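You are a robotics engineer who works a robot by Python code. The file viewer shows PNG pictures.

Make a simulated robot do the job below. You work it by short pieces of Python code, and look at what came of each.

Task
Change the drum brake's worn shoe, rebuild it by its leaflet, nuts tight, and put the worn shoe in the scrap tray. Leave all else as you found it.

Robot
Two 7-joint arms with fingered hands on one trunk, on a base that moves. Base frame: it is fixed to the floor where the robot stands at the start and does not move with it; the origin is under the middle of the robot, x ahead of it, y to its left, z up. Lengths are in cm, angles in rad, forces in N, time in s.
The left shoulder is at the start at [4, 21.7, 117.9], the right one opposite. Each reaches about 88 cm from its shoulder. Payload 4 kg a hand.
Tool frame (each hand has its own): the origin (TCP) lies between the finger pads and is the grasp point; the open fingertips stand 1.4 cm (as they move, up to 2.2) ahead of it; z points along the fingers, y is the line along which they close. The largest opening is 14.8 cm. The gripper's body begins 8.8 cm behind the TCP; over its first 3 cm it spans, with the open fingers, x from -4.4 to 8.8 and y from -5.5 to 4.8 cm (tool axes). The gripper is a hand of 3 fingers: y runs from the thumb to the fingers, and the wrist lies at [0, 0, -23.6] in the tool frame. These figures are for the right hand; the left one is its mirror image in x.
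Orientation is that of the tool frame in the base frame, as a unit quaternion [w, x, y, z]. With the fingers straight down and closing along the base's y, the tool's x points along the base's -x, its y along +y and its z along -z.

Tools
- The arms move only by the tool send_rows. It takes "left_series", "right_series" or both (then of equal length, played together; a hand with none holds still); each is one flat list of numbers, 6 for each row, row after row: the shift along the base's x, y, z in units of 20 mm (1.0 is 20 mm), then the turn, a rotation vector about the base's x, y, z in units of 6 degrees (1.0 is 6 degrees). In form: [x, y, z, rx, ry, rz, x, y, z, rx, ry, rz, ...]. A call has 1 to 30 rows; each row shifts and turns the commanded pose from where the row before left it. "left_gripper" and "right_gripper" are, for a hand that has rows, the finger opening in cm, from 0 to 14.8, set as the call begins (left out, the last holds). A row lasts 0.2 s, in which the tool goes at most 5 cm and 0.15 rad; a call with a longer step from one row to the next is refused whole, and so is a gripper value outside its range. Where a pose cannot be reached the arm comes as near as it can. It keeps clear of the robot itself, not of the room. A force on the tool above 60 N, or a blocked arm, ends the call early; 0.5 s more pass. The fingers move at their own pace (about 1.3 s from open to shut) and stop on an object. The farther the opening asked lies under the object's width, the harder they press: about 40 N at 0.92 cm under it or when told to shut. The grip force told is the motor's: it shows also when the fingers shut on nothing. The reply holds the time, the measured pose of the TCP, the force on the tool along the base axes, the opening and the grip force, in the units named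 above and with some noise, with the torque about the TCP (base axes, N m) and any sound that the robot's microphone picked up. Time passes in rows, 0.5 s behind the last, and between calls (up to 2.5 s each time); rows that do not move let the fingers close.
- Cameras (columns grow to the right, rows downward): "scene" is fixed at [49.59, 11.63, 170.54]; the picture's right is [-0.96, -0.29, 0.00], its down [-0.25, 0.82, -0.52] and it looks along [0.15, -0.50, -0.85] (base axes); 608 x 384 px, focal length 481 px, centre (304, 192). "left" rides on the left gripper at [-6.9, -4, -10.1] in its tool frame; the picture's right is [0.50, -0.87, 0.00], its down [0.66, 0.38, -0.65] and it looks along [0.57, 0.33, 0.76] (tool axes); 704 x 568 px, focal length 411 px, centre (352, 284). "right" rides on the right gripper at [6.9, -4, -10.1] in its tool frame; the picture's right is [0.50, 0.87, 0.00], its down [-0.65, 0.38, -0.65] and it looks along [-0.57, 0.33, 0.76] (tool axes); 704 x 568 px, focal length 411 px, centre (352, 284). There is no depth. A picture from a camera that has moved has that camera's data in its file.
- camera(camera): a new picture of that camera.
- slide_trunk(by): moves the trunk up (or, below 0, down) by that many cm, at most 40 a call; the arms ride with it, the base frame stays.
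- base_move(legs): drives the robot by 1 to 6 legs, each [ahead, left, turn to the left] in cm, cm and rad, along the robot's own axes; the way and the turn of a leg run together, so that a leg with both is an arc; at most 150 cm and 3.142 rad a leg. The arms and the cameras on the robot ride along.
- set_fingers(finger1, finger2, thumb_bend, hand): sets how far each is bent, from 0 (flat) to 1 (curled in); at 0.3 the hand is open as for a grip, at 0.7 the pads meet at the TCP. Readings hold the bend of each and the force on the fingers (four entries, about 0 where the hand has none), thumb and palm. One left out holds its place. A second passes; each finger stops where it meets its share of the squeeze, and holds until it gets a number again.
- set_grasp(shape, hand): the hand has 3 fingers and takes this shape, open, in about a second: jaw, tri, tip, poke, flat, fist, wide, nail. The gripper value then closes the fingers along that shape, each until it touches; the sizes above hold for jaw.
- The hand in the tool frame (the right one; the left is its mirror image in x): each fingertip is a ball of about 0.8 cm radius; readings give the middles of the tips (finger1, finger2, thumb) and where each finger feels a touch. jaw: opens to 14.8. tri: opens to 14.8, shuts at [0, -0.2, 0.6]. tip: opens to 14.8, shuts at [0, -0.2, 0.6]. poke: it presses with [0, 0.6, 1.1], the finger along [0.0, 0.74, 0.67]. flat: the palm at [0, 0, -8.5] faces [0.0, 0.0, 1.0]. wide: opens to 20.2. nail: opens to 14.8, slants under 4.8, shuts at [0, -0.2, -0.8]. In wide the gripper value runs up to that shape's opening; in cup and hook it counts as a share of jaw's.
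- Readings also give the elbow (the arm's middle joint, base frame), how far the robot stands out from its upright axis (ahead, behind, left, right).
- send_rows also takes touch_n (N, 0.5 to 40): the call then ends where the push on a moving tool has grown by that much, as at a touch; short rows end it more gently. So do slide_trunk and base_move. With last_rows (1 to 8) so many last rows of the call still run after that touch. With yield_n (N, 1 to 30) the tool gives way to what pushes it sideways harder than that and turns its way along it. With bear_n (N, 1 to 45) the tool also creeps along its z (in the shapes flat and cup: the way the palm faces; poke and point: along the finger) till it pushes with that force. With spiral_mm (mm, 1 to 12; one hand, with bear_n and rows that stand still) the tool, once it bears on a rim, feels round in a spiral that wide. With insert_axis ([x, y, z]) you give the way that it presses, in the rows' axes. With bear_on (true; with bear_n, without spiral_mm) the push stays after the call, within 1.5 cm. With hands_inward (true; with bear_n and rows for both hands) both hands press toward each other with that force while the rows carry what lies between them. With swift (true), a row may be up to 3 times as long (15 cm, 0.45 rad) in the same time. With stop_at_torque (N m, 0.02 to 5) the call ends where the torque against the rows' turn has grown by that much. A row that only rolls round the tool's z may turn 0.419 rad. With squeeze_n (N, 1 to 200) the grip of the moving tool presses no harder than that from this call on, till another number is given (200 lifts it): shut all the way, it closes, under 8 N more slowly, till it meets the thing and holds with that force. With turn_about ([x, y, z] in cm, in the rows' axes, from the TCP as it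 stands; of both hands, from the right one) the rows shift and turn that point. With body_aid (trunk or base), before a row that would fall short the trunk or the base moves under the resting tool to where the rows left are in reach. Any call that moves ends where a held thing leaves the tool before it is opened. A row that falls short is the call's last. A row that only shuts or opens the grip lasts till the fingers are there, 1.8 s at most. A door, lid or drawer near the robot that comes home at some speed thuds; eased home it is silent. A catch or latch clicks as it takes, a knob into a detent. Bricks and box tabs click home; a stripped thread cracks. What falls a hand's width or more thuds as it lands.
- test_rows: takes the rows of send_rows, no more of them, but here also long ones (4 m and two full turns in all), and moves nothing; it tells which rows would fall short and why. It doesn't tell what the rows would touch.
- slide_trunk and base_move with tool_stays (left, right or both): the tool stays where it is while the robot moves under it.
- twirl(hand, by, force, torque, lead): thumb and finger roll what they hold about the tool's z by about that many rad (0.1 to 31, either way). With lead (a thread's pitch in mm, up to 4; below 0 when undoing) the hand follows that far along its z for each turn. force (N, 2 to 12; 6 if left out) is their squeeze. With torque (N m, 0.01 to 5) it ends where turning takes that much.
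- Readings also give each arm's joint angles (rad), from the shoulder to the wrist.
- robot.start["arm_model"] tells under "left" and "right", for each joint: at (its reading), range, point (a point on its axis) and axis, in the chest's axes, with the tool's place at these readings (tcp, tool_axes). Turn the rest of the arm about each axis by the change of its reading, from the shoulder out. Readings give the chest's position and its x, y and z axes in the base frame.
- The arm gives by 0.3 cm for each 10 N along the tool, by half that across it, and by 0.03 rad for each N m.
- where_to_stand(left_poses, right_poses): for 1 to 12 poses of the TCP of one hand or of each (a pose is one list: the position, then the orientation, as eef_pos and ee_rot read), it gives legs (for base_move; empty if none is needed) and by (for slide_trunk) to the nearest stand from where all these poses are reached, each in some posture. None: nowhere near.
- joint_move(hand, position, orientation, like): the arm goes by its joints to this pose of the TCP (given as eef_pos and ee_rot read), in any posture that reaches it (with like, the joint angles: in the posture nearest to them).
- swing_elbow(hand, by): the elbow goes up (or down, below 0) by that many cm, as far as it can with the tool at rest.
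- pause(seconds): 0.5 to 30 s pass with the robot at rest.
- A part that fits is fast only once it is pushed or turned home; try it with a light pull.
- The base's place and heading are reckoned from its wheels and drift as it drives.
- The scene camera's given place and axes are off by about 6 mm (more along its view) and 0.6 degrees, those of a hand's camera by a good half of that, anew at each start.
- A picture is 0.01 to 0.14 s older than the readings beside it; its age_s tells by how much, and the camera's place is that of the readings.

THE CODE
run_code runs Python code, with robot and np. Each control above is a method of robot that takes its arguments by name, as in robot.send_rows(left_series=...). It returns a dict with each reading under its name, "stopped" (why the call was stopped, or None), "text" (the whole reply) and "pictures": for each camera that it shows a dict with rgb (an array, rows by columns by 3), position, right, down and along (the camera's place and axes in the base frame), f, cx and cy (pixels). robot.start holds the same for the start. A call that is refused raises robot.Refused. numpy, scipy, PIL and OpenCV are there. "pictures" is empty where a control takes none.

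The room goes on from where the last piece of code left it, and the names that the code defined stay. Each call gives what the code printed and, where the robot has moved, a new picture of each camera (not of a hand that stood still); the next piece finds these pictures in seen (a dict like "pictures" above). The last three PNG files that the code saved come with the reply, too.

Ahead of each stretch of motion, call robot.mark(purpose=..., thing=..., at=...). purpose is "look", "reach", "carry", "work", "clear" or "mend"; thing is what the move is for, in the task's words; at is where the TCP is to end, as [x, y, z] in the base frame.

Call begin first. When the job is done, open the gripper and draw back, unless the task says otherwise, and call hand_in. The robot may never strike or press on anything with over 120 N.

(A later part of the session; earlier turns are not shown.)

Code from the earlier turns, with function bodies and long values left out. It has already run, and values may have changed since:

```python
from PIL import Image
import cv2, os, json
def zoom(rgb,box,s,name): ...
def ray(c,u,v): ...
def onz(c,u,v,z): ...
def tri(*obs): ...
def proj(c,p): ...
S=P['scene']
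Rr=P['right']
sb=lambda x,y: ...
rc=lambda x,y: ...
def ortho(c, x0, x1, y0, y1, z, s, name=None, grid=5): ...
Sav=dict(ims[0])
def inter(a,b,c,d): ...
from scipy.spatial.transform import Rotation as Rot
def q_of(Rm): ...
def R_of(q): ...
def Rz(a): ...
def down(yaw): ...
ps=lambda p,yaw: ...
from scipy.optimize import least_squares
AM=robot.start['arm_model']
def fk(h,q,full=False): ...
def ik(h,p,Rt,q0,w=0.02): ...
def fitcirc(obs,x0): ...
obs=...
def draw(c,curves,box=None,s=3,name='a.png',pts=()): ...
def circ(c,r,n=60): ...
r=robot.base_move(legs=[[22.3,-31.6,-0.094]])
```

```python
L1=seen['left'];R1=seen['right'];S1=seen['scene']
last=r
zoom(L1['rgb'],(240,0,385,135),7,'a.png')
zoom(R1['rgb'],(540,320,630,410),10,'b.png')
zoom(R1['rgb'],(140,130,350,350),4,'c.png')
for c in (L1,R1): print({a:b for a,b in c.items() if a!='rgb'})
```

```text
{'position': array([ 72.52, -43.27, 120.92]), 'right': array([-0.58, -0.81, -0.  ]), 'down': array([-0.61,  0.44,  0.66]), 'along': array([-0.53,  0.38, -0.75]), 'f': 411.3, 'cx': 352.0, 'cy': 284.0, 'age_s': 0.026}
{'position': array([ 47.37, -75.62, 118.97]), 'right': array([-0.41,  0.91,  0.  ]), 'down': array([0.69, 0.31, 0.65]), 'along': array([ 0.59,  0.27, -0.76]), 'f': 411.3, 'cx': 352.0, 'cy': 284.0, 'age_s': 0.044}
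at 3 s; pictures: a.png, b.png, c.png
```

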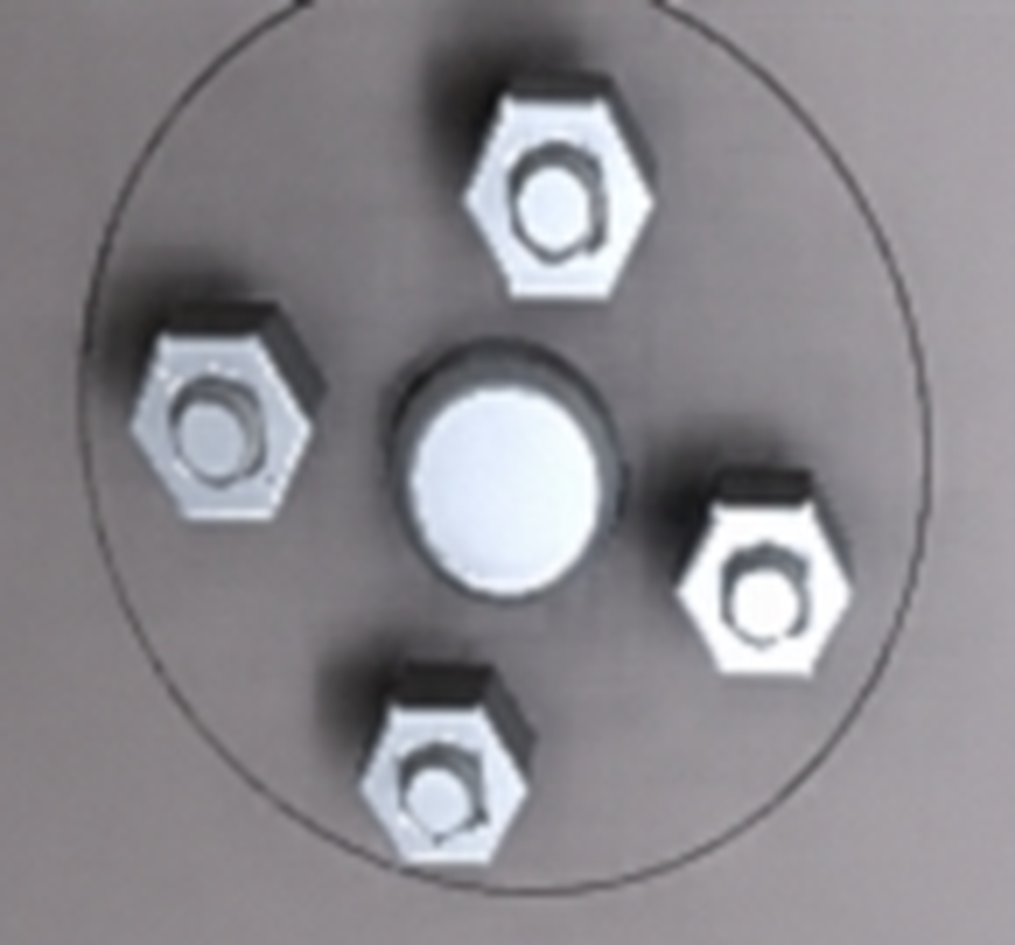

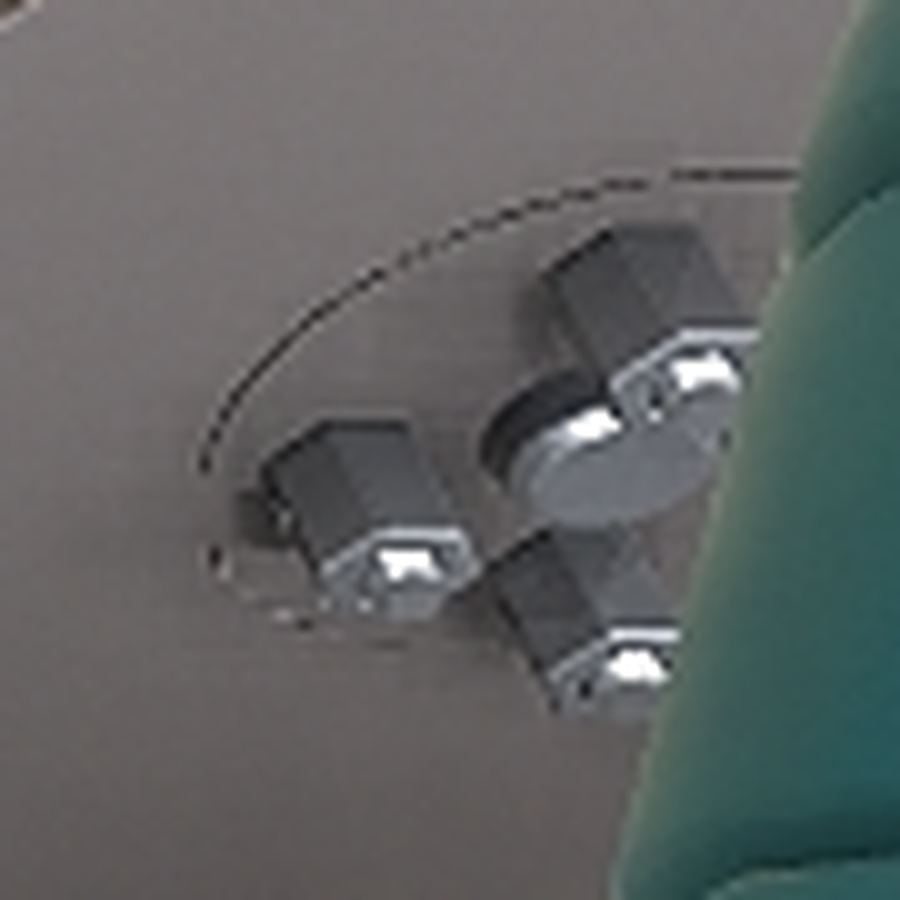

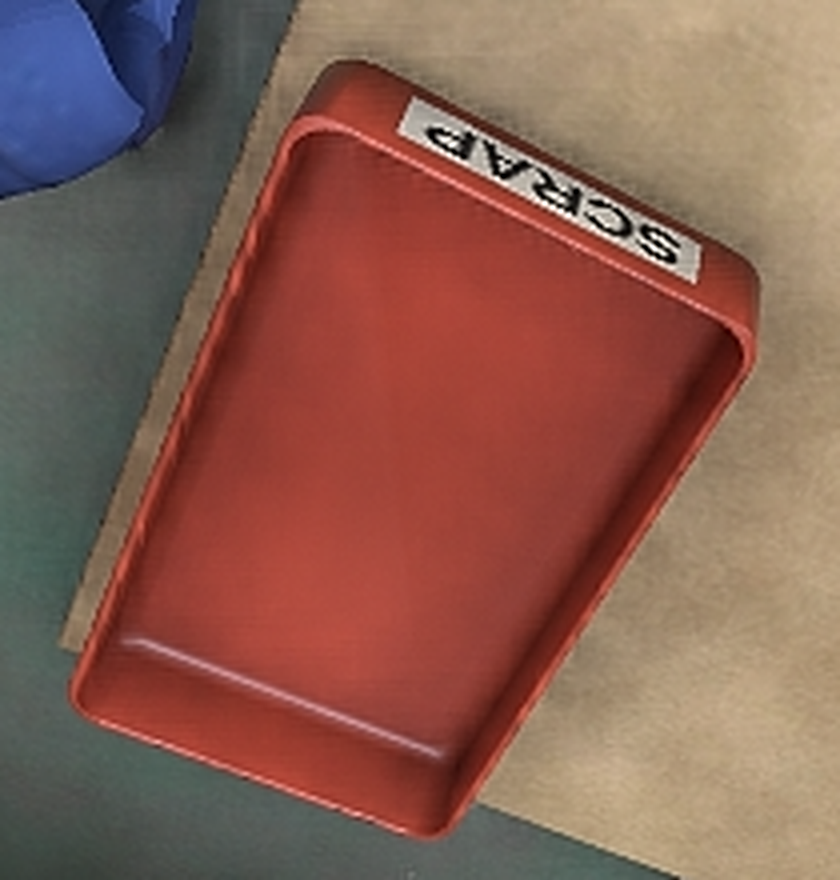

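```python
la=lambda x,y:(L1,x/7+240,y/7)
rb=lambda x,y:(R1,x/10+540,y/10+320)
print(tri(la(559,197),rb(398,575)))   # far right nut top
print(tri(la(221,427),rb(627,678)))
print(tri(la(503,490),rb(625,470)))
for p in [(559,197),(221,427),(765,590),(443,786)]: print('nut',onz(*la(*p),91.1))
hx=[(504,98),(608,98),(655,200),(610,299),(513,297),(464,200)]
H=np.array([onz(*la(*p),91.1) for p in hx]);c=H.mean(0)
print(np.linalg.norm(H-c,axis=1),np.degrees(np.arctan2((H-c)[:,1],(H-c)[:,0])))
print('hub r',np.linalg.norm(onz(*la(395,470),89.6)-onz(*la(625,470),89.6))/2)
print('height',tri(la(560,75),rb(365,421)),tri(la(556,98),rb(428,533)))
rc1=lambda x,y:(R1,x/4+140,y/4+130)
st=lambda x,y:(S,x/6+240,y/6+10)
print('tray',tri(rc1(748,345),st(555,438)),tri(rc1(303,120),st(645,262)),tri(rc1(78,710),st(220,146)),tri(rc1(440,835),st(116,305)))
print('mat',tri(rc1(60,647),rc1(60,647.1)) if 0 else '',tri((R1,309,351),(S,1058/4.5,420/4.5)),tri((R1,532,433),(S,634/4.5,1066/4.5)))
```

```text
(array([ 69.87, -39.02,  92.74]), array([0.06, 0.06]))
(array([ 70.21, -35.5 ,  92.79]), array([0.09, 0.09]))
(array([ 68.25, -37.  ,  91.88]), array([0.09, 0.09]))
nut [ 69.76 -38.81  91.1 ]
nut [ 70.15 -35.09  91.1 ]
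nut [ 66.05 -38.39  91.1 ]
nut [ 66.44 -34.68  91.1 ]
[0.89 0.9  0.86 0.88 0.89 0.85] [  -5.64  -66.92 -125.57  173.09  113.36   54.45]
hub r 1.1372220321009672
height (array([ 69.99, -39.  ,  90.75]), array([0.57, 0.57])) (array([ 69.95, -39.05,  92.28]), array([0.61, 0.61]))
tray (array([ 67.12, -69.21,  85.47]), array([0.23, 0.23])) (array([ 66.1 , -80.04,  85.31]), array([0.35, 0.35])) (array([ 85.79, -81.87,  85.31]), array([0.03, 0.03])) (array([ 86.65, -71.19,  85.48]), array([0.05, 0.05]))
mat  (array([ 90.21, -62.52,  81.67]), array([0.03, 0.03])) (array([ 94.16, -19.99,  82.11]), array([0.08, 0.08]))
at 3 s; pictures: none, as the robot has not moved
```

```python
def cam(n,k=1):
    ims=[robot.camera(camera=n)['pictures'][n] for i in range(k)]
    c=dict(ims[0])
    for key in ('position','right','down','along'): c[key]=np.mean([i[key] for i in ims],0)
    c['rgb']=np.mean([i['rgb'].astype(float) for i in ims],0)
    return c
L2=cam('left',3);R2=cam('right',3)
np.set_printoptions(precision=3)
for c in (L1,L2,R1,R2): print({a:b for a,b in c.items() if a!='rgb'})
ortho(L2,50,85,-55,0,89.5,20,'a.png');
ortho(R2,50,95,-85,-25,89.5,18,'b.png');
print(onz(L2,132,244,86.15))
```

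```text
{'position': array([ 72.52, -43.27, 120.92]), 'right': array([-0.582, -0.813, -0.001]), 'down': array([-0.613,  0.438,  0.657]), 'along': array([-0.534,  0.383, -0.754]), 'f': 411.3, 'cx': 352.0, 'cy': 284.0, 'age_s': 0.026}
{'position': array([ 72.52, -43.27, 120.92]), 'right': array([-0.582, -0.813, -0.001]), 'down': array([-0.613,  0.438,  0.657]), 'along': array([-0.534,  0.383, -0.754]), 'f': 411.3, 'cx': 352.0, 'cy': 284.0, 'age_s': 0.026}
{'position': array([ 47.37, -75.62, 118.97]), 'right': array([-0.414,  0.91 ,  0.004]), 'down': array([0.691, 0.311, 0.652]), 'along': array([ 0.592,  0.274, -0.758]), 'f': 411.3, 'cx': 352.0, 'cy': 284.0, 'age_s': 0.044}
{'position': array([ 47.37, -75.62, 118.97]), 'right': array([-0.415,  0.91 ,  0.004]), 'down': array([0.691, 0.311, 0.652]), 'along': array([ 0.592,  0.274, -0.758]), 'f': 411.3, 'cx': 352.0, 'cy': 284.0, 'age_s': 0.044}
[ 65.558 -10.28   86.15 ]
at 3 s; pictures: a.png, b.png
```

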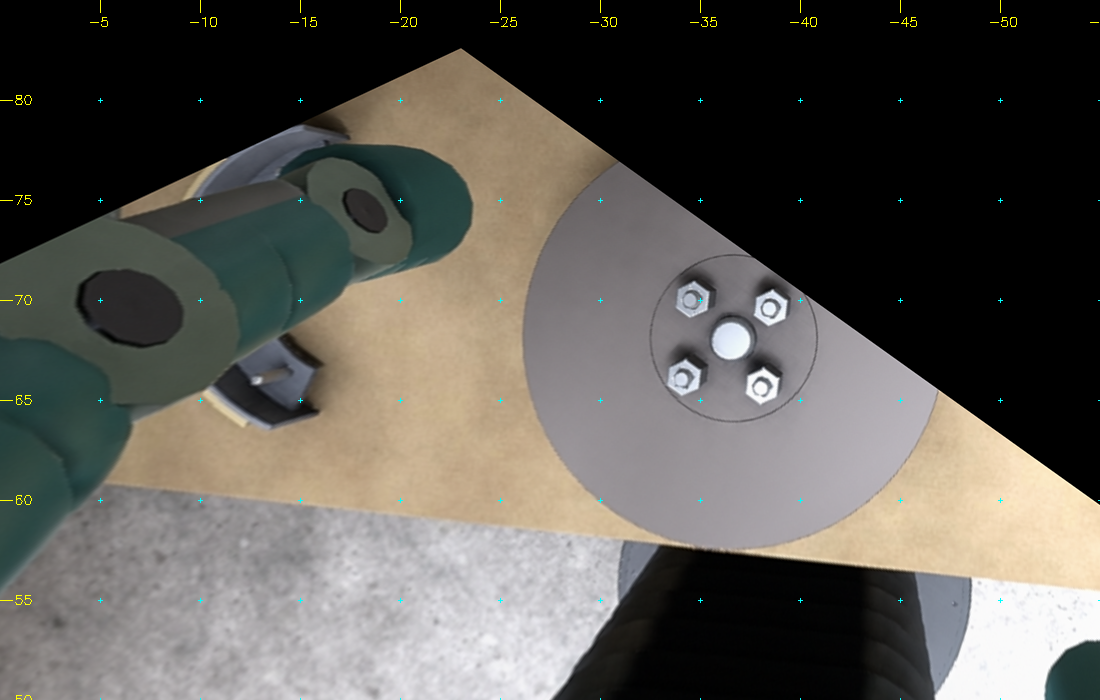

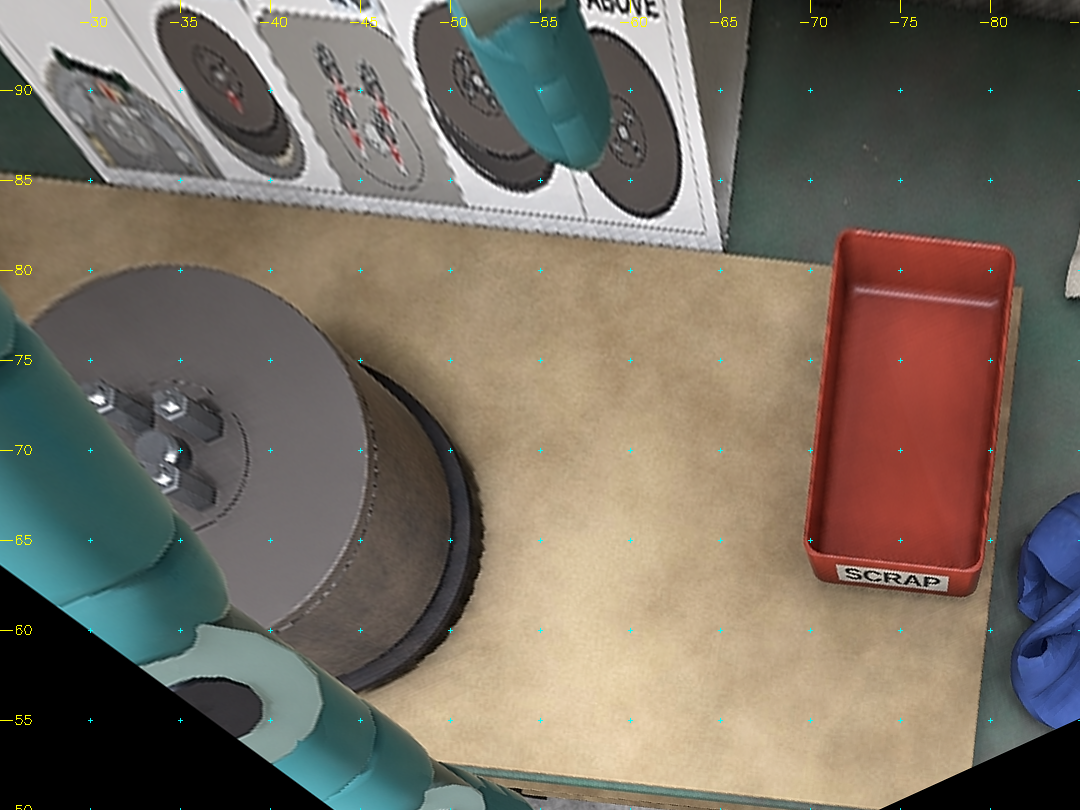

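```python
TH=-0.094
U=np.array([np.cos(TH),np.sin(TH),0]);V=np.array([-np.sin(TH),np.cos(TH),0]);Z=np.array([0,0,1.])
bl=np.array([94.16,-20.03,82.1]);br=np.array([90.15,-62.4,82.1])
o,d=ray(S,76/4.5,603/4.5);tl=o+d*((bl-o)@V)/(d@V);tr=tl+br-bl
print(tl,np.linalg.norm(tl-bl))
LEAF=np.array([tl,tr,br,bl])
def toolpose(r,h): return np.array(r[h+'_eef_pos'],float),R_of(r[h+'_ee_rot'])
MOUNT={}
for h in ('left','right'):
    c=robot.start['pictures'][h];p,Rm=toolpose(robot.start,h)
    Rc=np.stack([c['right'],c['down'],c['along']],1)
    MOUNT[h]=(Rm.T@(c['position']-p),Rm.T@Rc);print(MOUNT[h])
def simcam(h,p,Rm):
    t,Rc=MOUNT[h];W=Rm@Rc
    return dict(position=np.array(p)+Rm@t,right=W[:,0],down=W[:,1],along=W[:,2],f=411.3,cx=352.,cy=284.)
for p,yaw,tilt in [([66,-50,110],TH,0),([66,-50,112],TH,0.3),([68,-48,112],TH,0.5),([68,-46,108],TH-0.3,0.5),([70,-56,112],TH,0.4),([70,-44,114],TH-.4,0.3)]:
    Rm=Rot.from_rotvec(-V*tilt).as_matrix()@down(yaw)
    print(p,yaw,tilt,proj(simcam('right',p,Rm),LEAF).round().tolist())
```

```text
[108.771 -21.408 108.468] 30.177555430139854
(array([ -6.868,  -3.966, -10.088]), array([[ 0.498,  0.656,  0.568],
       [-0.867,  0.378,  0.324],
       [-0.002, -0.654,  0.757]]))
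(array([  6.8  ,  -3.87 , -10.134]), array([[ 0.5  , -0.654, -0.567],
       [ 0.866,  0.379,  0.327],
       [ 0.001, -0.654,  0.756]]))
[66, -50, 110] -0.094 0 [[423.0, 604.0], [-3.0, 538.0], [156.0, 226.0], [460.0, 353.0]]
[66, -50, 112] -0.094 0.3 [[422.0, 475.0], [84.0, 380.0], [203.0, 120.0], [494.0, 270.0]]
[68, -48, 112] -0.094 0.5 [[427.0, 411.0], [98.0, 298.0], [213.0, 23.0], [526.0, 211.0]]
[68, -46, 108] -0.394 0.5 [[511.0, 420.0], [160.0, 374.0], [197.0, 94.0], [573.0, 180.0]]
[70, -56, 112] -0.094 0.4 [[480.0, 453.0], [160.0, 351.0], [278.0, 82.0], [565.0, 249.0]]
[70, -44, 114] -0.494 0.3 [[536.0, 421.0], [166.0, 395.0], [196.0, 127.0], [553.0, 170.0]]
at 3 s; pictures: none, as the robot has not moved
```

```python
from scipy.spatial.transform import Slerp
from scipy.interpolate import CubicSpline, PchipInterpolator
LOG=[]
def upd(r):
    global last
    if 'right_eef_pos' in r: last=r
    return r
def pose(h): return toolpose(last,h)
def yaw_of(Rm): 
    y=Rm[:,1]; return np.arctan2(-y[0],y[1])
def plan(p0,R0,wps,step=3.5,rstep=0.13,n=None):
    """smooth path through waypoints [(p,R)], returns n, sampler"""
    ps_=[np.array(p0,float)]+[np.array(w[0],float) for w in wps];Rs=[R0]+[w[1] for w in wps]
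    seg=[max(np.linalg.norm(ps_[i+1]-ps_[i])/step,np.linalg.norm(Rot.from_matrix(Rs[i+1]@Rs[i].T).as_rotvec())/rstep,1e-3) for i in range(len(wps))]
    T=np.r_[0,np.cumsum(seg)]
    fp=PchipInterpolator(T,np.array(ps_)) if len(wps)>1 else (lambda t:ps_[0]+np.outer(t/T[-1],ps_[1]-ps_[0]))
    fr=Slerp(T,Rot.from_matrix(Rs))
    def rows(n):
        w=np.ones(n)
        if n>=4: w[0]=w[-1]=0.5
        if n>=8: w[0]=w[-1]=0.35;w[1]=w[-2]=0.75
        t=np.clip(np.r_[0,np.cumsum(w)]/w.sum()*T[-1],0,T[-1])
        Pp=fp(t);Rr_=fr(t)
        return np.c_[np.diff(Pp,axis=0)/2,(Rr_[1:]*Rr_[:-1].inv()).as_rotvec()/np.radians(6)]
    n=max(1,int(np.ceil(T[-1])))
    if n>=3:n+=1
    if n>=8:n+=1
    while True:
        x=rows(n)
        if np.linalg.norm(x[:,:3],axis=1).max()*2<4.9 and np.linalg.norm(x[:,3:],axis=1).max()*np.radians(6)<0.148: break
        n+=1
    return n,rows
def brief(r,hs=('right',)):
    s='t=%s stop=%s'%(r.get('time_s'),r.get('stopped'))
    for h in hs:
        p,Rm=toolpose(r,h)
        s+='\n %s p=%s yaw=%.3f z=%s F=%s T=%s w=%s gf=%s ff=%s'%(h,p.tolist(),yaw_of(Rm),np.round(Rm[:,2],3).tolist(),r[h+'_force'],r[h+'_wrist_torque'],r[h+'_grip_width'],r[h+'_gripper_force'],r[h+'_finger forces'])
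    known=('time_s','left_','right_','trunk travel','robot x','stands out','chest ')
    ex=[l for l in r['text'].split('\n') if l and not (l.startswith(known) and l.split(':')[0] in robot.start)]
    print(s+''.join('\n  >> '+l for l in ex))
def mkrows(right=None,left=None,step=3.5,rstep=0.13,hold=0):
    pl={h:plan(*pose(h),w,step,rstep) for h,w in (('right',right),('left',left)) if w}
    n=max(v[0] for v in pl.values())
    return {h:np.r_[v[1](n),np.zeros((hold,6))] for h,v in pl.items()}
def send(X,quiet=False,**kw):
    n=len(next(iter(X.values())))
    for i in range(0,n,30):
        r=upd(robot.send_rows(**{h+'_series':[float(a) for a in x[i:i+30].ravel()] for h,x in X.items()},**kw))
        if r['stopped']: break
    if not quiet: brief(r,tuple(X))
    return r
def go(right=None,left=None,step=3.5,rstep=0.13,hold=0,quiet=False,**kw):
    return send(mkrows(right,left,step,rstep,hold),quiet,**kw)
def test(right=None,left=None,step=3.5,rstep=0.13):
    X=mkrows(right,left,step,rstep)
    print(robot.test_rows(**{h+'_series':[float(a) for a in x[:30].ravel()] for h,x in X.items()})['text'])
def tiltR(ax,a): return Rot.from_rotvec(np.array(ax)*a).as_matrix()
wr=[([67,-57,109],tiltR(-V,0.42)@down(TH))];wl=[([60,-5,105],down(TH))]
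test(right=wr,left=wl)
```

```text
every row is in reach
left fingertips at the last pose, as now bent (base frame): [[67.3, -1.3, 104.5], [53.2, 0.0, 104.5], [59.1, -12.9, 104.5]]
right fingertips at the last pose, as now bent (base frame): [[60.8, -52.1, 105.8], [73.7, -53.3, 111.6], [66.1, -64.9, 108.7]]
at 3 s; pictures: scene
```

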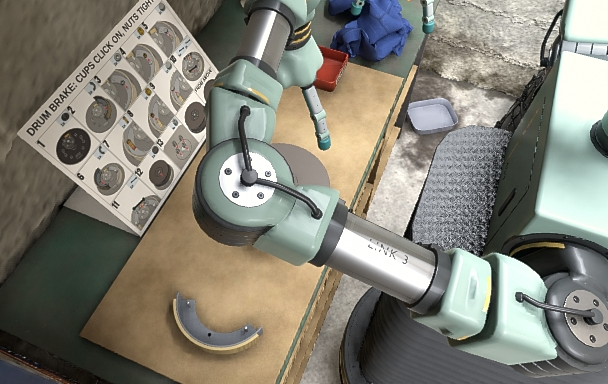

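```python
robot.mark(purpose='look',thing='leaflet',at=[67,-57,109])
r=go(right=wr,left=wl)
R3=cam('right',4);L3=cam('left',2)
Image.fromarray(np.rot90(R3['rgb'].astype(np.uint8),2)).resize((1408,1136),Image.LANCZOS).save('a.png')
```

```text
t=6.7 stop=None
 right p=[66.5, -56.74, 109.28] yaw=-0.094 z=[0.406, -0.039, -0.913] F=[-0.3, 0.5, -0.1] T=[0.04, -0.03, 0.01] w=14.8 gf=0.0 ff=[0.1, 0.0, 0.0, 0.0, 0.0, 0.0]
 left p=[59.78, -4.65, 105.05] yaw=-0.098 z=[0.0, 0.0, -1.0] F=[-0.9, -0.9, -0.3] T=[-0.01, 0.01, -0.02] w=14.78 gf=0.1 ff=[0.1, 0.1, 0.0, 0.0, 0.0, 0.1]
  >> left joints allow a turn about the tool's z of: [1.745, -4.538]
  >> right joints allow a turn about the tool's z of: [0.524, -5.585]
at 7 s; pictures: scene, right, left, a.png
```

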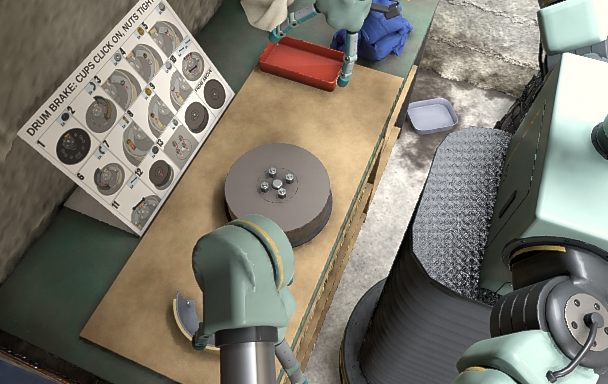

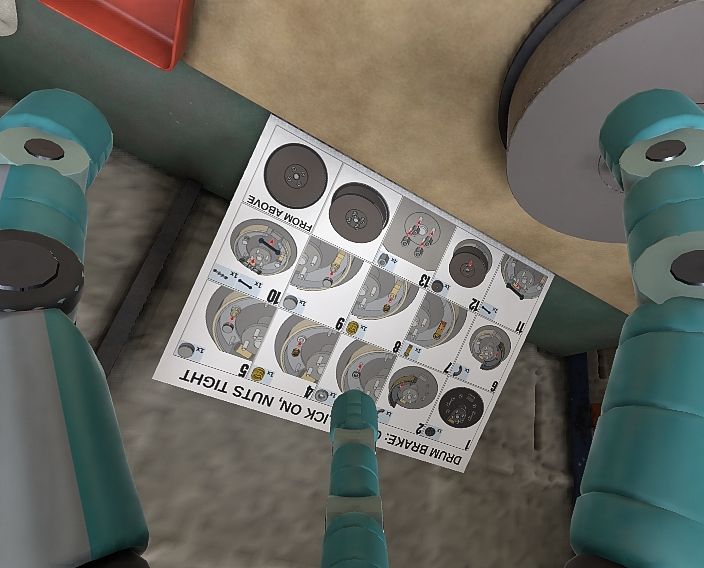

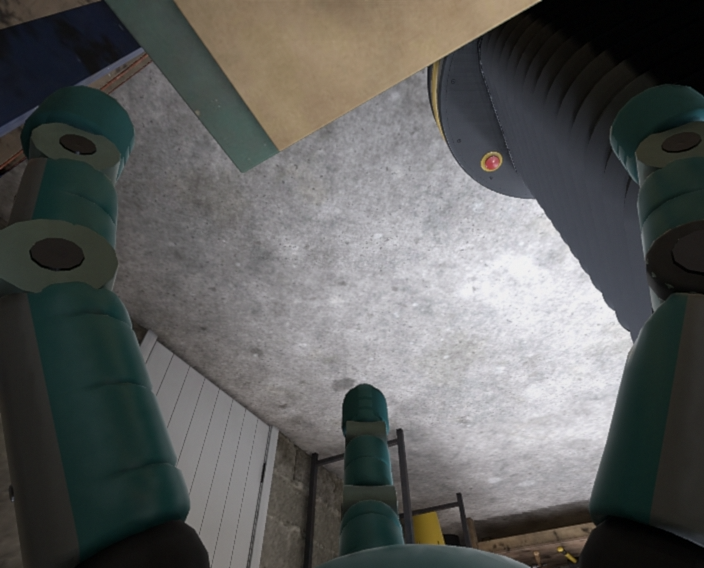

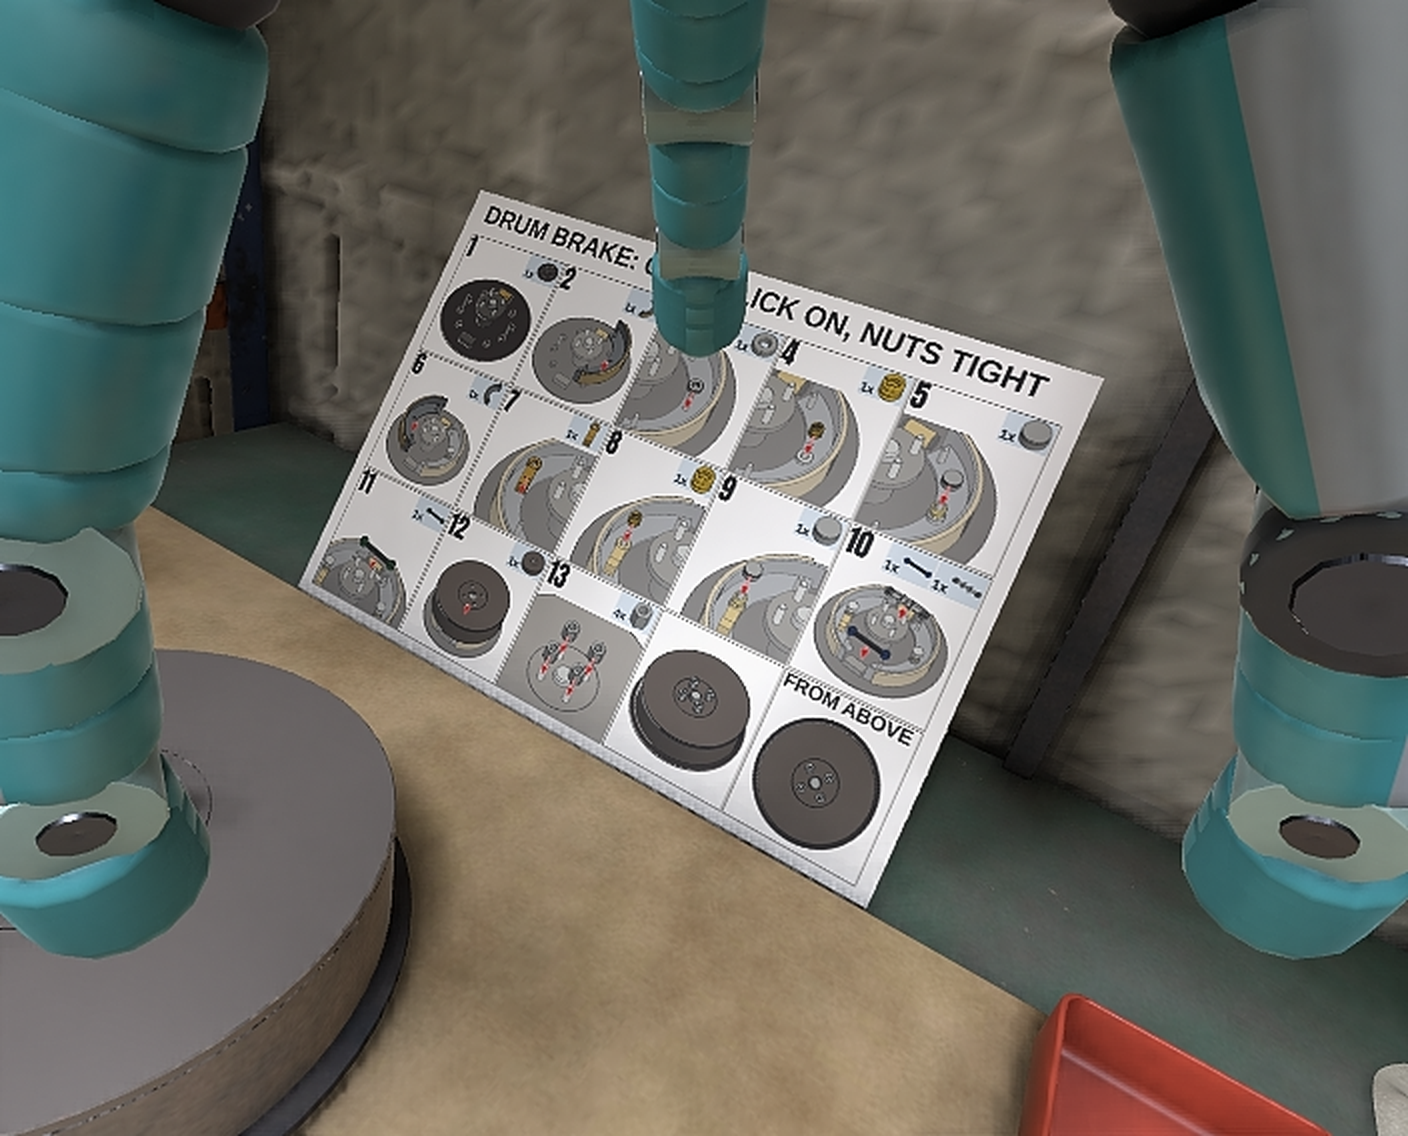

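```python
cs=np.float32([[704-481/2,568-190/2],[704-1104/2,568-378/2],[704-866/2,568-908/2],[704-299/2,568-587/2]])
M=cv2.getPerspectiveTransform(cs-0.5,np.float32([[0,0],[2100,0],[2100,1485],[0,1485]]))
W=cv2.warpPerspective(R3['rgb'].astype(np.uint8),M,(2100,1485),flags=cv2.INTER_LANCZOS4)
Image.fromarray(W[100:,:1300]).save('a.png');Image.fromarray(W[100:,820:]).save('b.png')
print(robot.camera(camera='right')['text'])
print(last['text'])
```

```text
taken
time_s: 6.7
left_eef_pos: [59.78, -4.65, 105.05]
left_ee_rot: [0.0, 0.049, 0.999, 0.0]
left_force: [-0.9, -0.9, -0.3]
left_wrist_torque: [-0.01, 0.01, -0.02]
left_grip_width: 14.78
left_gripper_force: 0.1
left_shape: jaw
left_bend: [0.3, 0.3, 0.3]
left_finger forces: [0.1, 0.1, 0.0, 0.0, 0.0, 0.1]
left_fingertips: [[-7.04, 4.11, 0.58], [7.12, 4.06, 0.62], [0.02, -8.23, 0.58]]
left_joint angles: [1.88, 1.157, -1.538, 2.229, -2.035, 2.166, -1.229]
left_elbow: [46.6, 19.81, 123.43]
right_eef_pos: [66.5, -56.74, 109.28]
right_ee_rot: [0.208, 0.046, 0.977, -0.01]
right_force: [-0.3, 0.5, -0.1]
right_wrist_torque: [0.04, -0.03, 0.01]
right_grip_width: 14.8
right_gripper_force: 0.0
right_shape: jaw
right_bend: [0.3, 0.3, 0.3]
right_finger forces: [0.1, 0.0, 0.0, 0.0, 0.0, 0.0]
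right_fingertips: [[7.18, 4.09, 0.55], [-7.11, 4.11, 0.62], [-0.03, -8.27, 0.64]]
right_joint angles: [-0.707, 2.435, 0.906, 2.18, -1.848, 1.279, 2.553]
right_elbow: [41.41, -77.99, 139.01]
left joints allow a turn about the tool's z of: [1.745, -4.538]
right joints allow a turn about the tool's z of: [0.524, -5.585]
trunk travel left (down, up): [-35.0, 15.6]
robot x, y, heading: [21.09, -32.15, -0.094]
stands out: [55.6, 27.6, 60.6, 51.3]
chest position: [21.42, -32.04, 117.84]
chest axes: [[0.9954, -0.0955, -0.0035], [0.0955, 0.9954, -0.0005], [0.0035, 0.0001, 1.0]]
at 7 s; pictures: a.png, b.png
```

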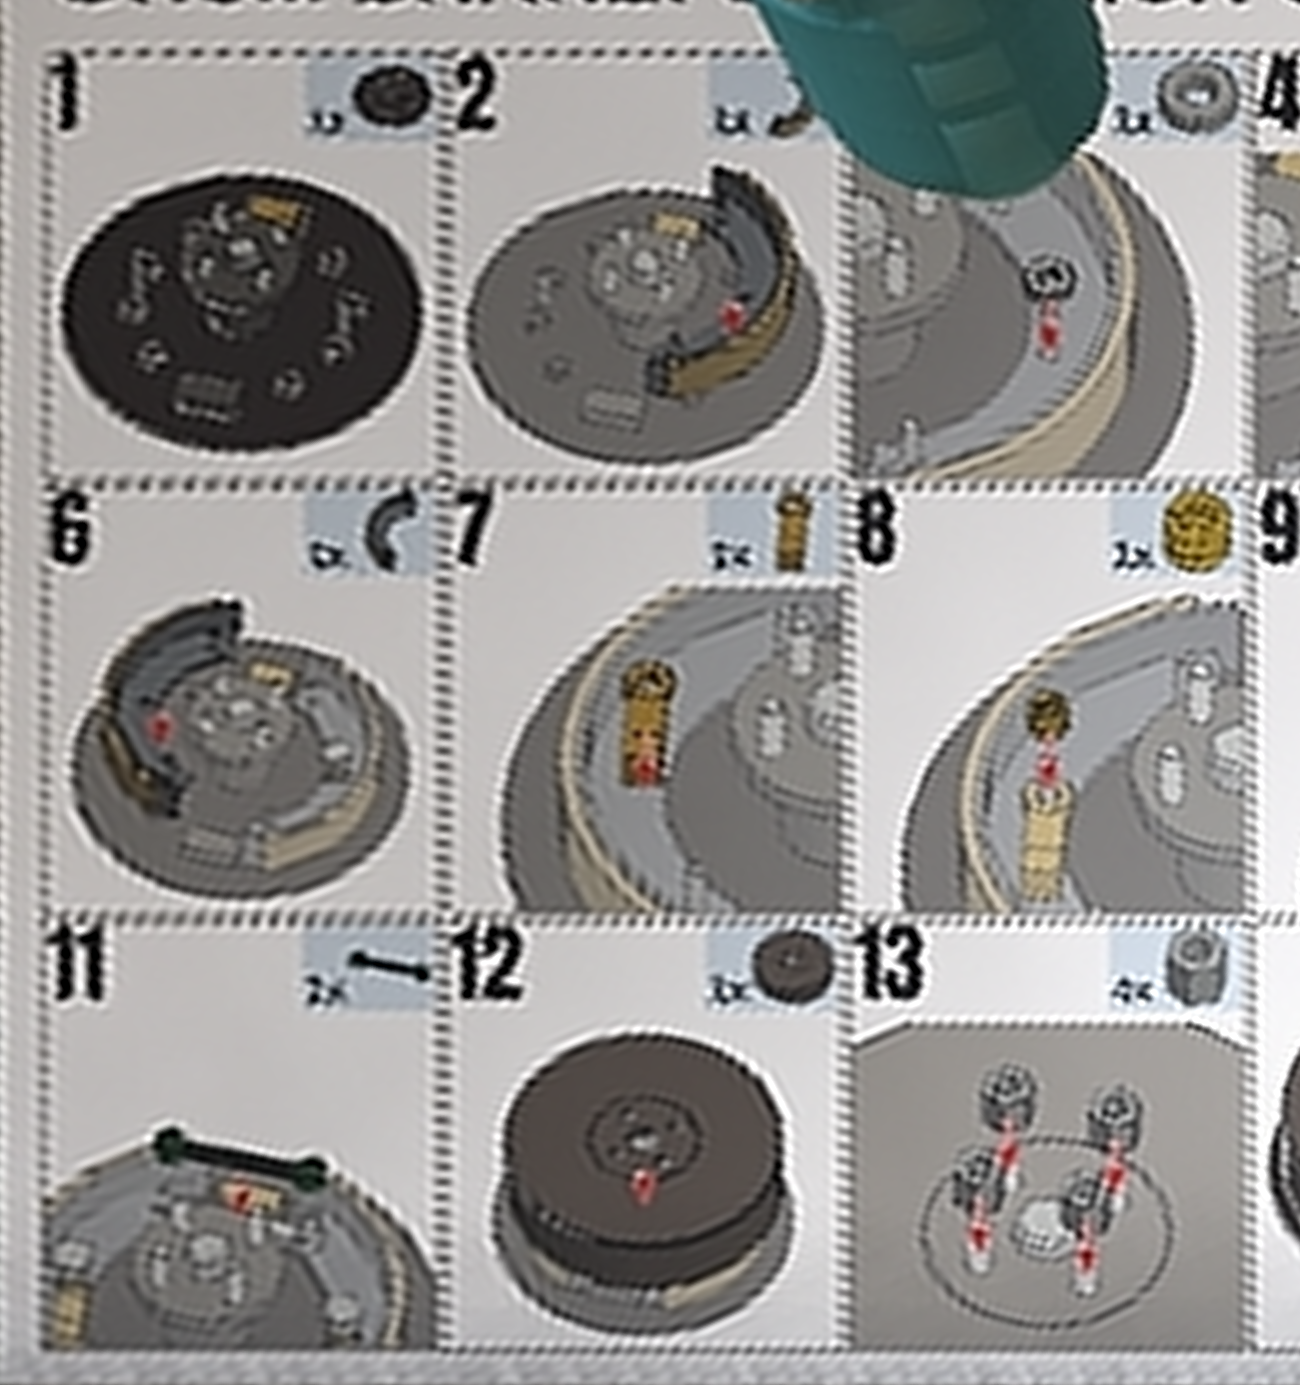

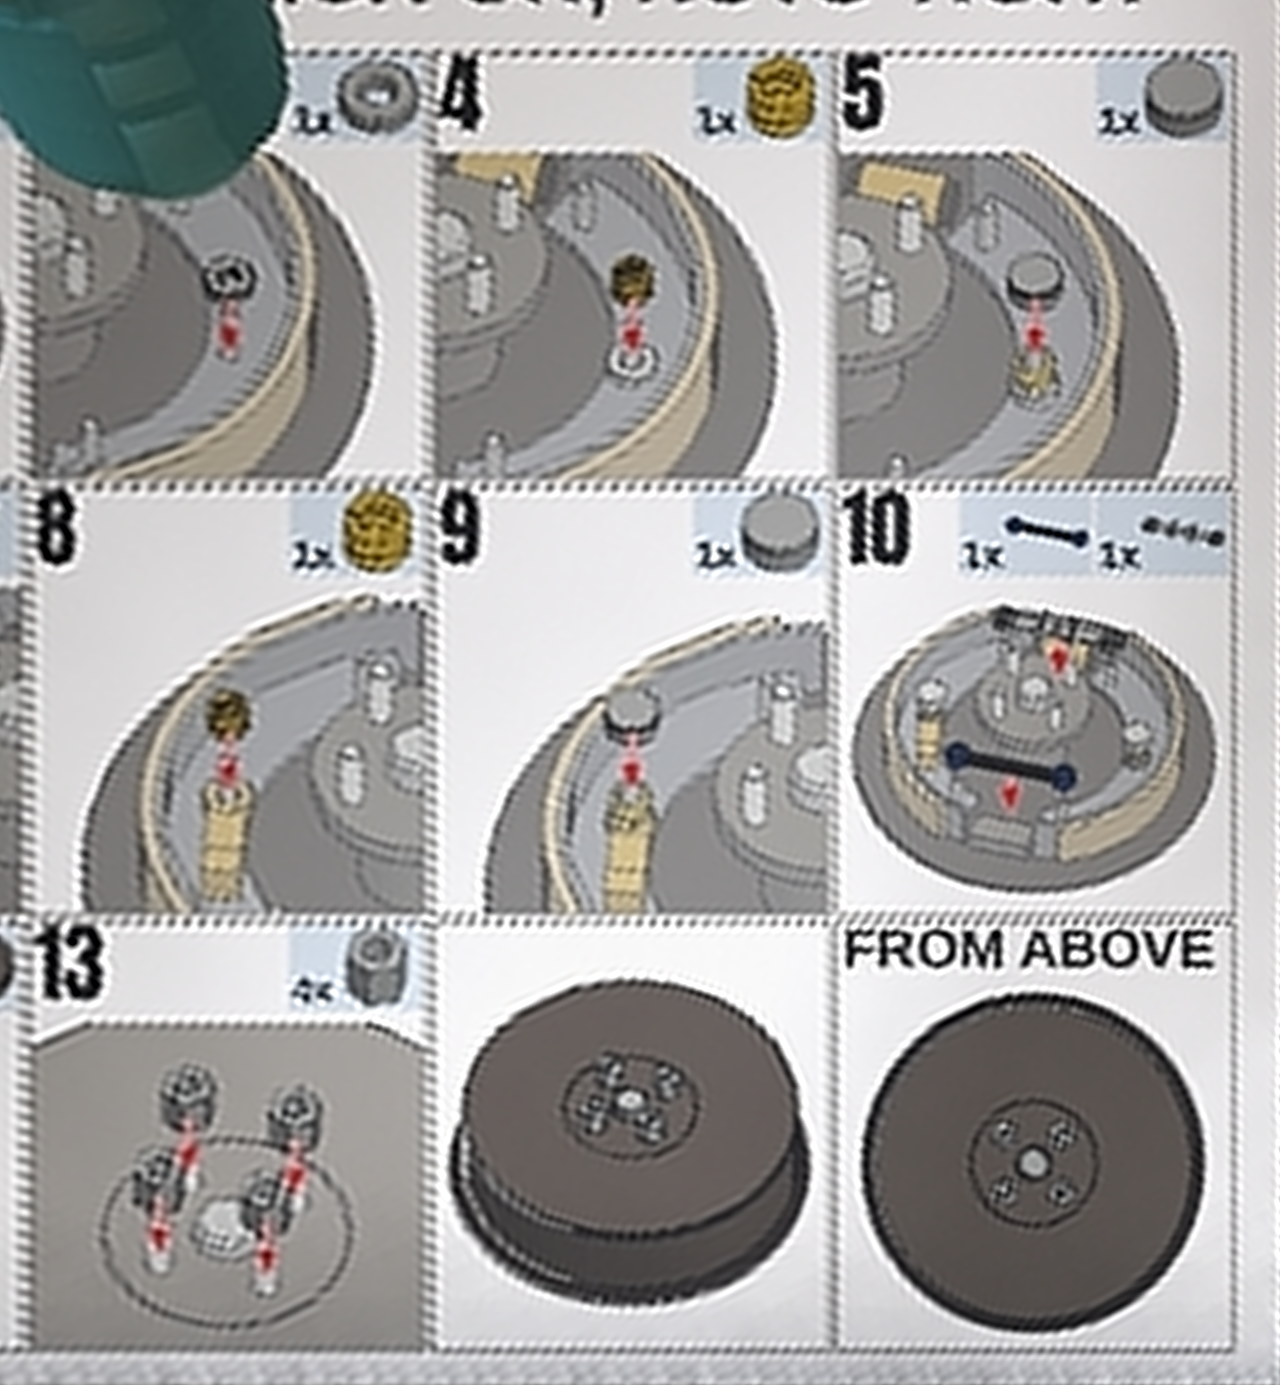

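```python
robot.mark(purpose='reach',thing='drum nut',at=[67.7,-33.6,98])
r=upd(robot.set_grasp(shape='tip',hand='right'));print(r['right_fingertips'],r['right_bend'])
r=go(right=[([67.7,-33.6,98],down(TH))],right_gripper=2.6)
print(r['right_fingertips'],r['right_bend'])
R4=cam('right',3);S4=cam('scene',3)
zoom(S4['rgb'],(220,90,340,220),7,'a.png')
```

```text
[[7.18, 4.09, 0.55], [-7.11, 4.11, 0.62], [-0.03, -8.27, 0.64]] [0.3, 0.3, 0.3]
t=9.1 stop=None
 right p=[67.02, -48.76, 105.27] yaw=-0.093 z=[0.273, -0.025, -0.962] F=[0.4, 0.0, -0.6] T=[-0.03, -0.02, -0.03] w=7.29 gf=0.1 ff=[0.1, 0.0, 0.1, 0.1, 0.0, 0.0]
  >> right hand out of reach, approached as far as the arm can: row 4 (row 4: joint 1, 2 at its end (1 is at the shoulder); short by 0.9 cm and 0.017 rad)
  >> right joints allow a turn about the tool's z of: [0.349, -5.411]
[[3.37, 2.01, 0.63], [-3.37, 2.04, 0.63], [-0.03, -5.09, 0.69]] [0.53, 0.53, 0.47]
at 9 s; pictures: scene, right, a.png
```

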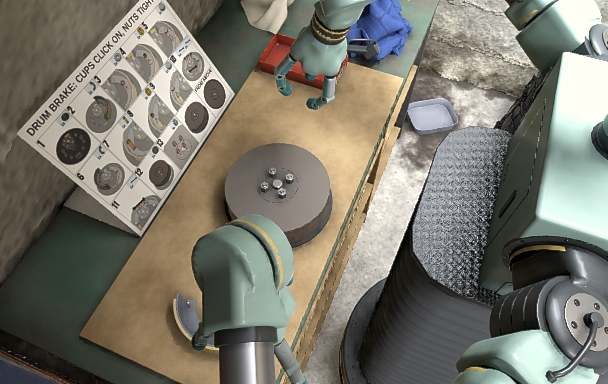

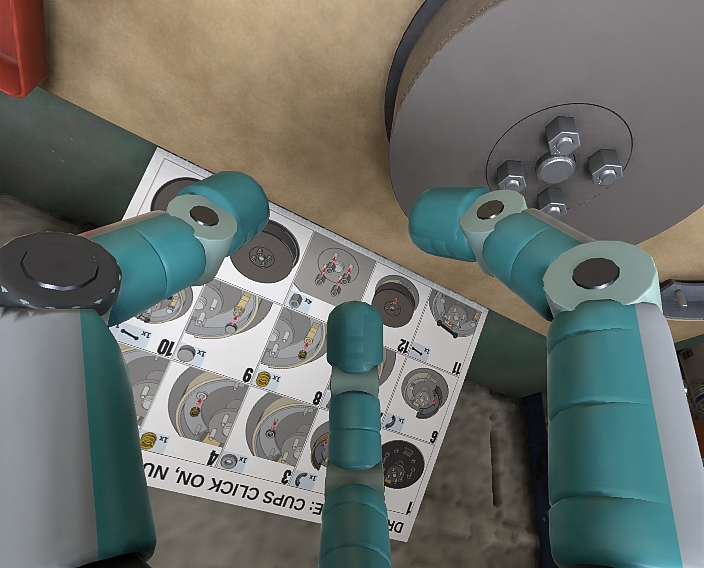

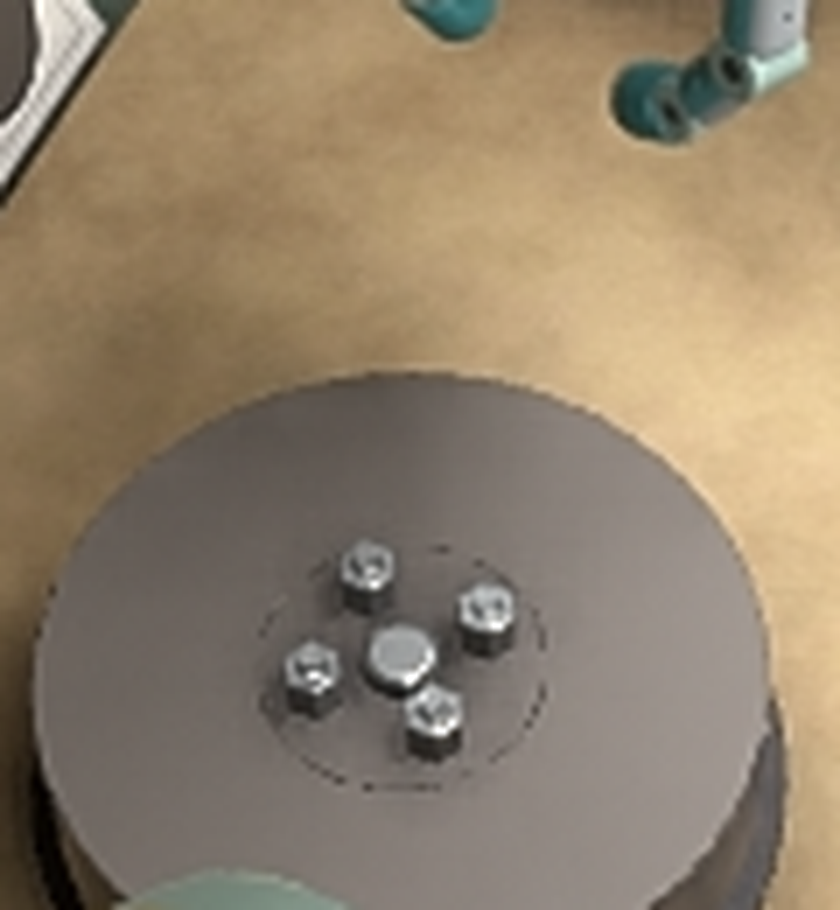

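```python
print(last['right_joint angles'],last['right_elbow'],last['chest position'])
def tochest(p,Rm,dz=0):
    C=np.array(last['chest axes']).T;c=np.array(last['chest position'])+[0,0,dz]
    return C.T@(np.array(p)-c),C.T@Rm
print(fk('right',last['right_joint angles'])[0],tochest(*pose('right'))[0])
rng=np.random.default_rng(0)
def sols(h,p,Rm,dz=0,n=25):
    pc,Rc=tochest(p,Rm,dz);rg=np.array(AM[h]['range']);out=[]
    for i in range(n):
        q0=rng.uniform(rg[:,0],rg[:,1]);q,e=ik(h,pc,Rc,q0,0.001)
        if e<0.05: out.append((np.min(np.minimum(q-rg[:,0],rg[:,1]-q)),q,fk(h,q,True)[2][3]))
    out.sort(key=lambda a:-a[0]);return out
np.set_printoptions(precision=2)
for dz in (0,8):
  print(dz)
  for m,q,e in sols('right',[67.7,-33.6,95],down(TH),dz,40)[:14]: print(round(m,2),q,e)
test(right=[([67.7,-33.6,98],down(TH))])
```

```text
[-1.159, 2.557, 1.389, 2.066, -2.046, 1.707, 2.515] [50.7, -74.62, 130.51] [21.66, -32.06, 117.98]
[ 46.401 -12.099 -12.204] [ 46.795 -12.279 -12.543]
0
0.56 [ 1.49  0.16 -1.44  1.63  2.2  -2.08  0.6 ] [ 40.   -24.26  -2.31]
0.56 [ 1.7   0.15 -1.73  1.63  2.21 -1.71  0.4 ] [ 39.82 -24.14   4.52]
0.43 [ 1.86  0.11 -1.96  1.63 -1.69  1.43  2.57] [ 38.89 -22.63   9.73]
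0.05 [ 1.31  0.11 -1.19  1.63 -2.81  2.5   2.01] [ 39.19 -22.7   -8.24]
0.05 [ 1.31  0.11 -1.19  1.63 -2.81  2.5   2.01] [ 39.19 -22.7   -8.25]
0.05 [ 2.21 -0.17 -2.52  1.63 -0.83  0.85  2.35] [ 33.47 -13.45  19.69]
0.05 [ 1.22  0.07 -1.06  1.63  2.45 -2.81  1.05] [ 38.43 -21.3  -11.08]
8
0.54 [ 1.24  0.14 -1.36  1.6   2.   -2.15  0.57] [ 38.42 -23.79 -10.85]
0.51 [ 1.39  0.16 -1.57  1.6  -2.35  1.88  2.41] [ 39.52 -24.29  -6.2 ]
0.49 [ 1.5   0.15 -1.71  1.6  -2.17  1.7   2.51] [ 39.97 -24.06  -2.85]
0.48 [ 1.37  0.16 -1.54  1.6  -2.38  1.92  2.39] [ 39.41 -24.28  -6.81]
0.47 [ 1.37  0.16 -1.53  1.6  -2.39  1.92  2.38] [ 39.39 -24.27  -6.95]
0.46 [ 1.13  0.11 -1.19  1.6   2.03 -2.4   0.67] [ 37.13 -22.62 -14.48]
0.42 [ 1.8   0.04 -2.15  1.6   2.14 -1.19  0.18] [ 39.55 -20.38   6.86]
0.38 [ 1.82  0.02 -2.18  1.6   2.16 -1.14  0.15] [ 39.38 -19.86   7.62]
0.35 [ 1.72  0.08 -2.04  1.6  -1.79  1.32  2.65] [ 39.92 -21.75   4.49]
0.35 [ 1.73  0.08 -2.05  1.6  -1.77  1.3   2.65] [ 39.89 -21.63   4.73]
0.35 [ 1.75  0.07 -2.07  1.6  -1.74  1.27  2.66] [ 39.82 -21.31   5.32]
0.31 [ 1.29  0.15 -1.42  1.6  -2.55  2.07  2.28] [ 38.79 -24.02  -9.54]
0.27 [ 1.05  0.07 -1.08  1.6   2.08 -2.6   0.77] [ 36.1  -21.49 -16.69]
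0.05 [ 0.99  0.03 -0.98  1.6   2.81  2.81  1.54] [ 35.07 -20.27 -18.5 ]
right hand would fall short: row 1, 2, 3, 4, 5, 6 (row 1: joint 1, 2 at its end (1 is at the shoulder); short by 1.7 cm and 0.035 rad; another posture of the arm reaches the last pose; with body_aid the robot looks for a place from which the rows are in reach)
right fingertips at the last pose, as now bent (base frame): [[65.9, -32.3, 97.5], [69.7, -32.7, 97.5], [67.5, -36.1, 97.5]]
at 10 s; pictures: scene, right
```

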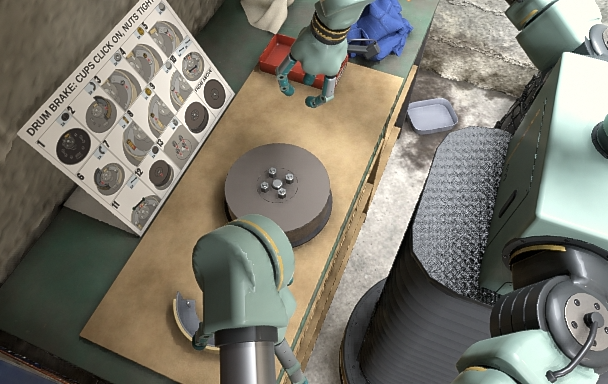

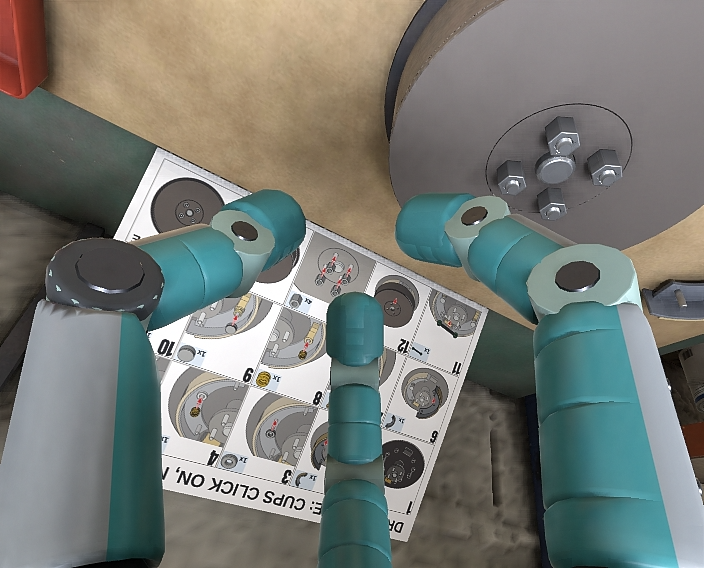

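```python
R4b=cam('right',3)
robot.mark(purpose='reach',thing='drum nut',at=[67.7,-33.6,101])
try:
    r=upd(robot.joint_move(hand='right',position=[67.7,-33.6,101],orientation=q_of(down(TH)),like=[1.8,0.15,-1.75,1.63,-2.0,1.75,2.45]))
    brief(r);print(r['right_joint angles'],r['right_elbow'],r['right_fingertips'])
except robot.Refused as e: print('refused',e)
```

```text
refused it found no way there; nothing moved
at 10 s; pictures: scene
```

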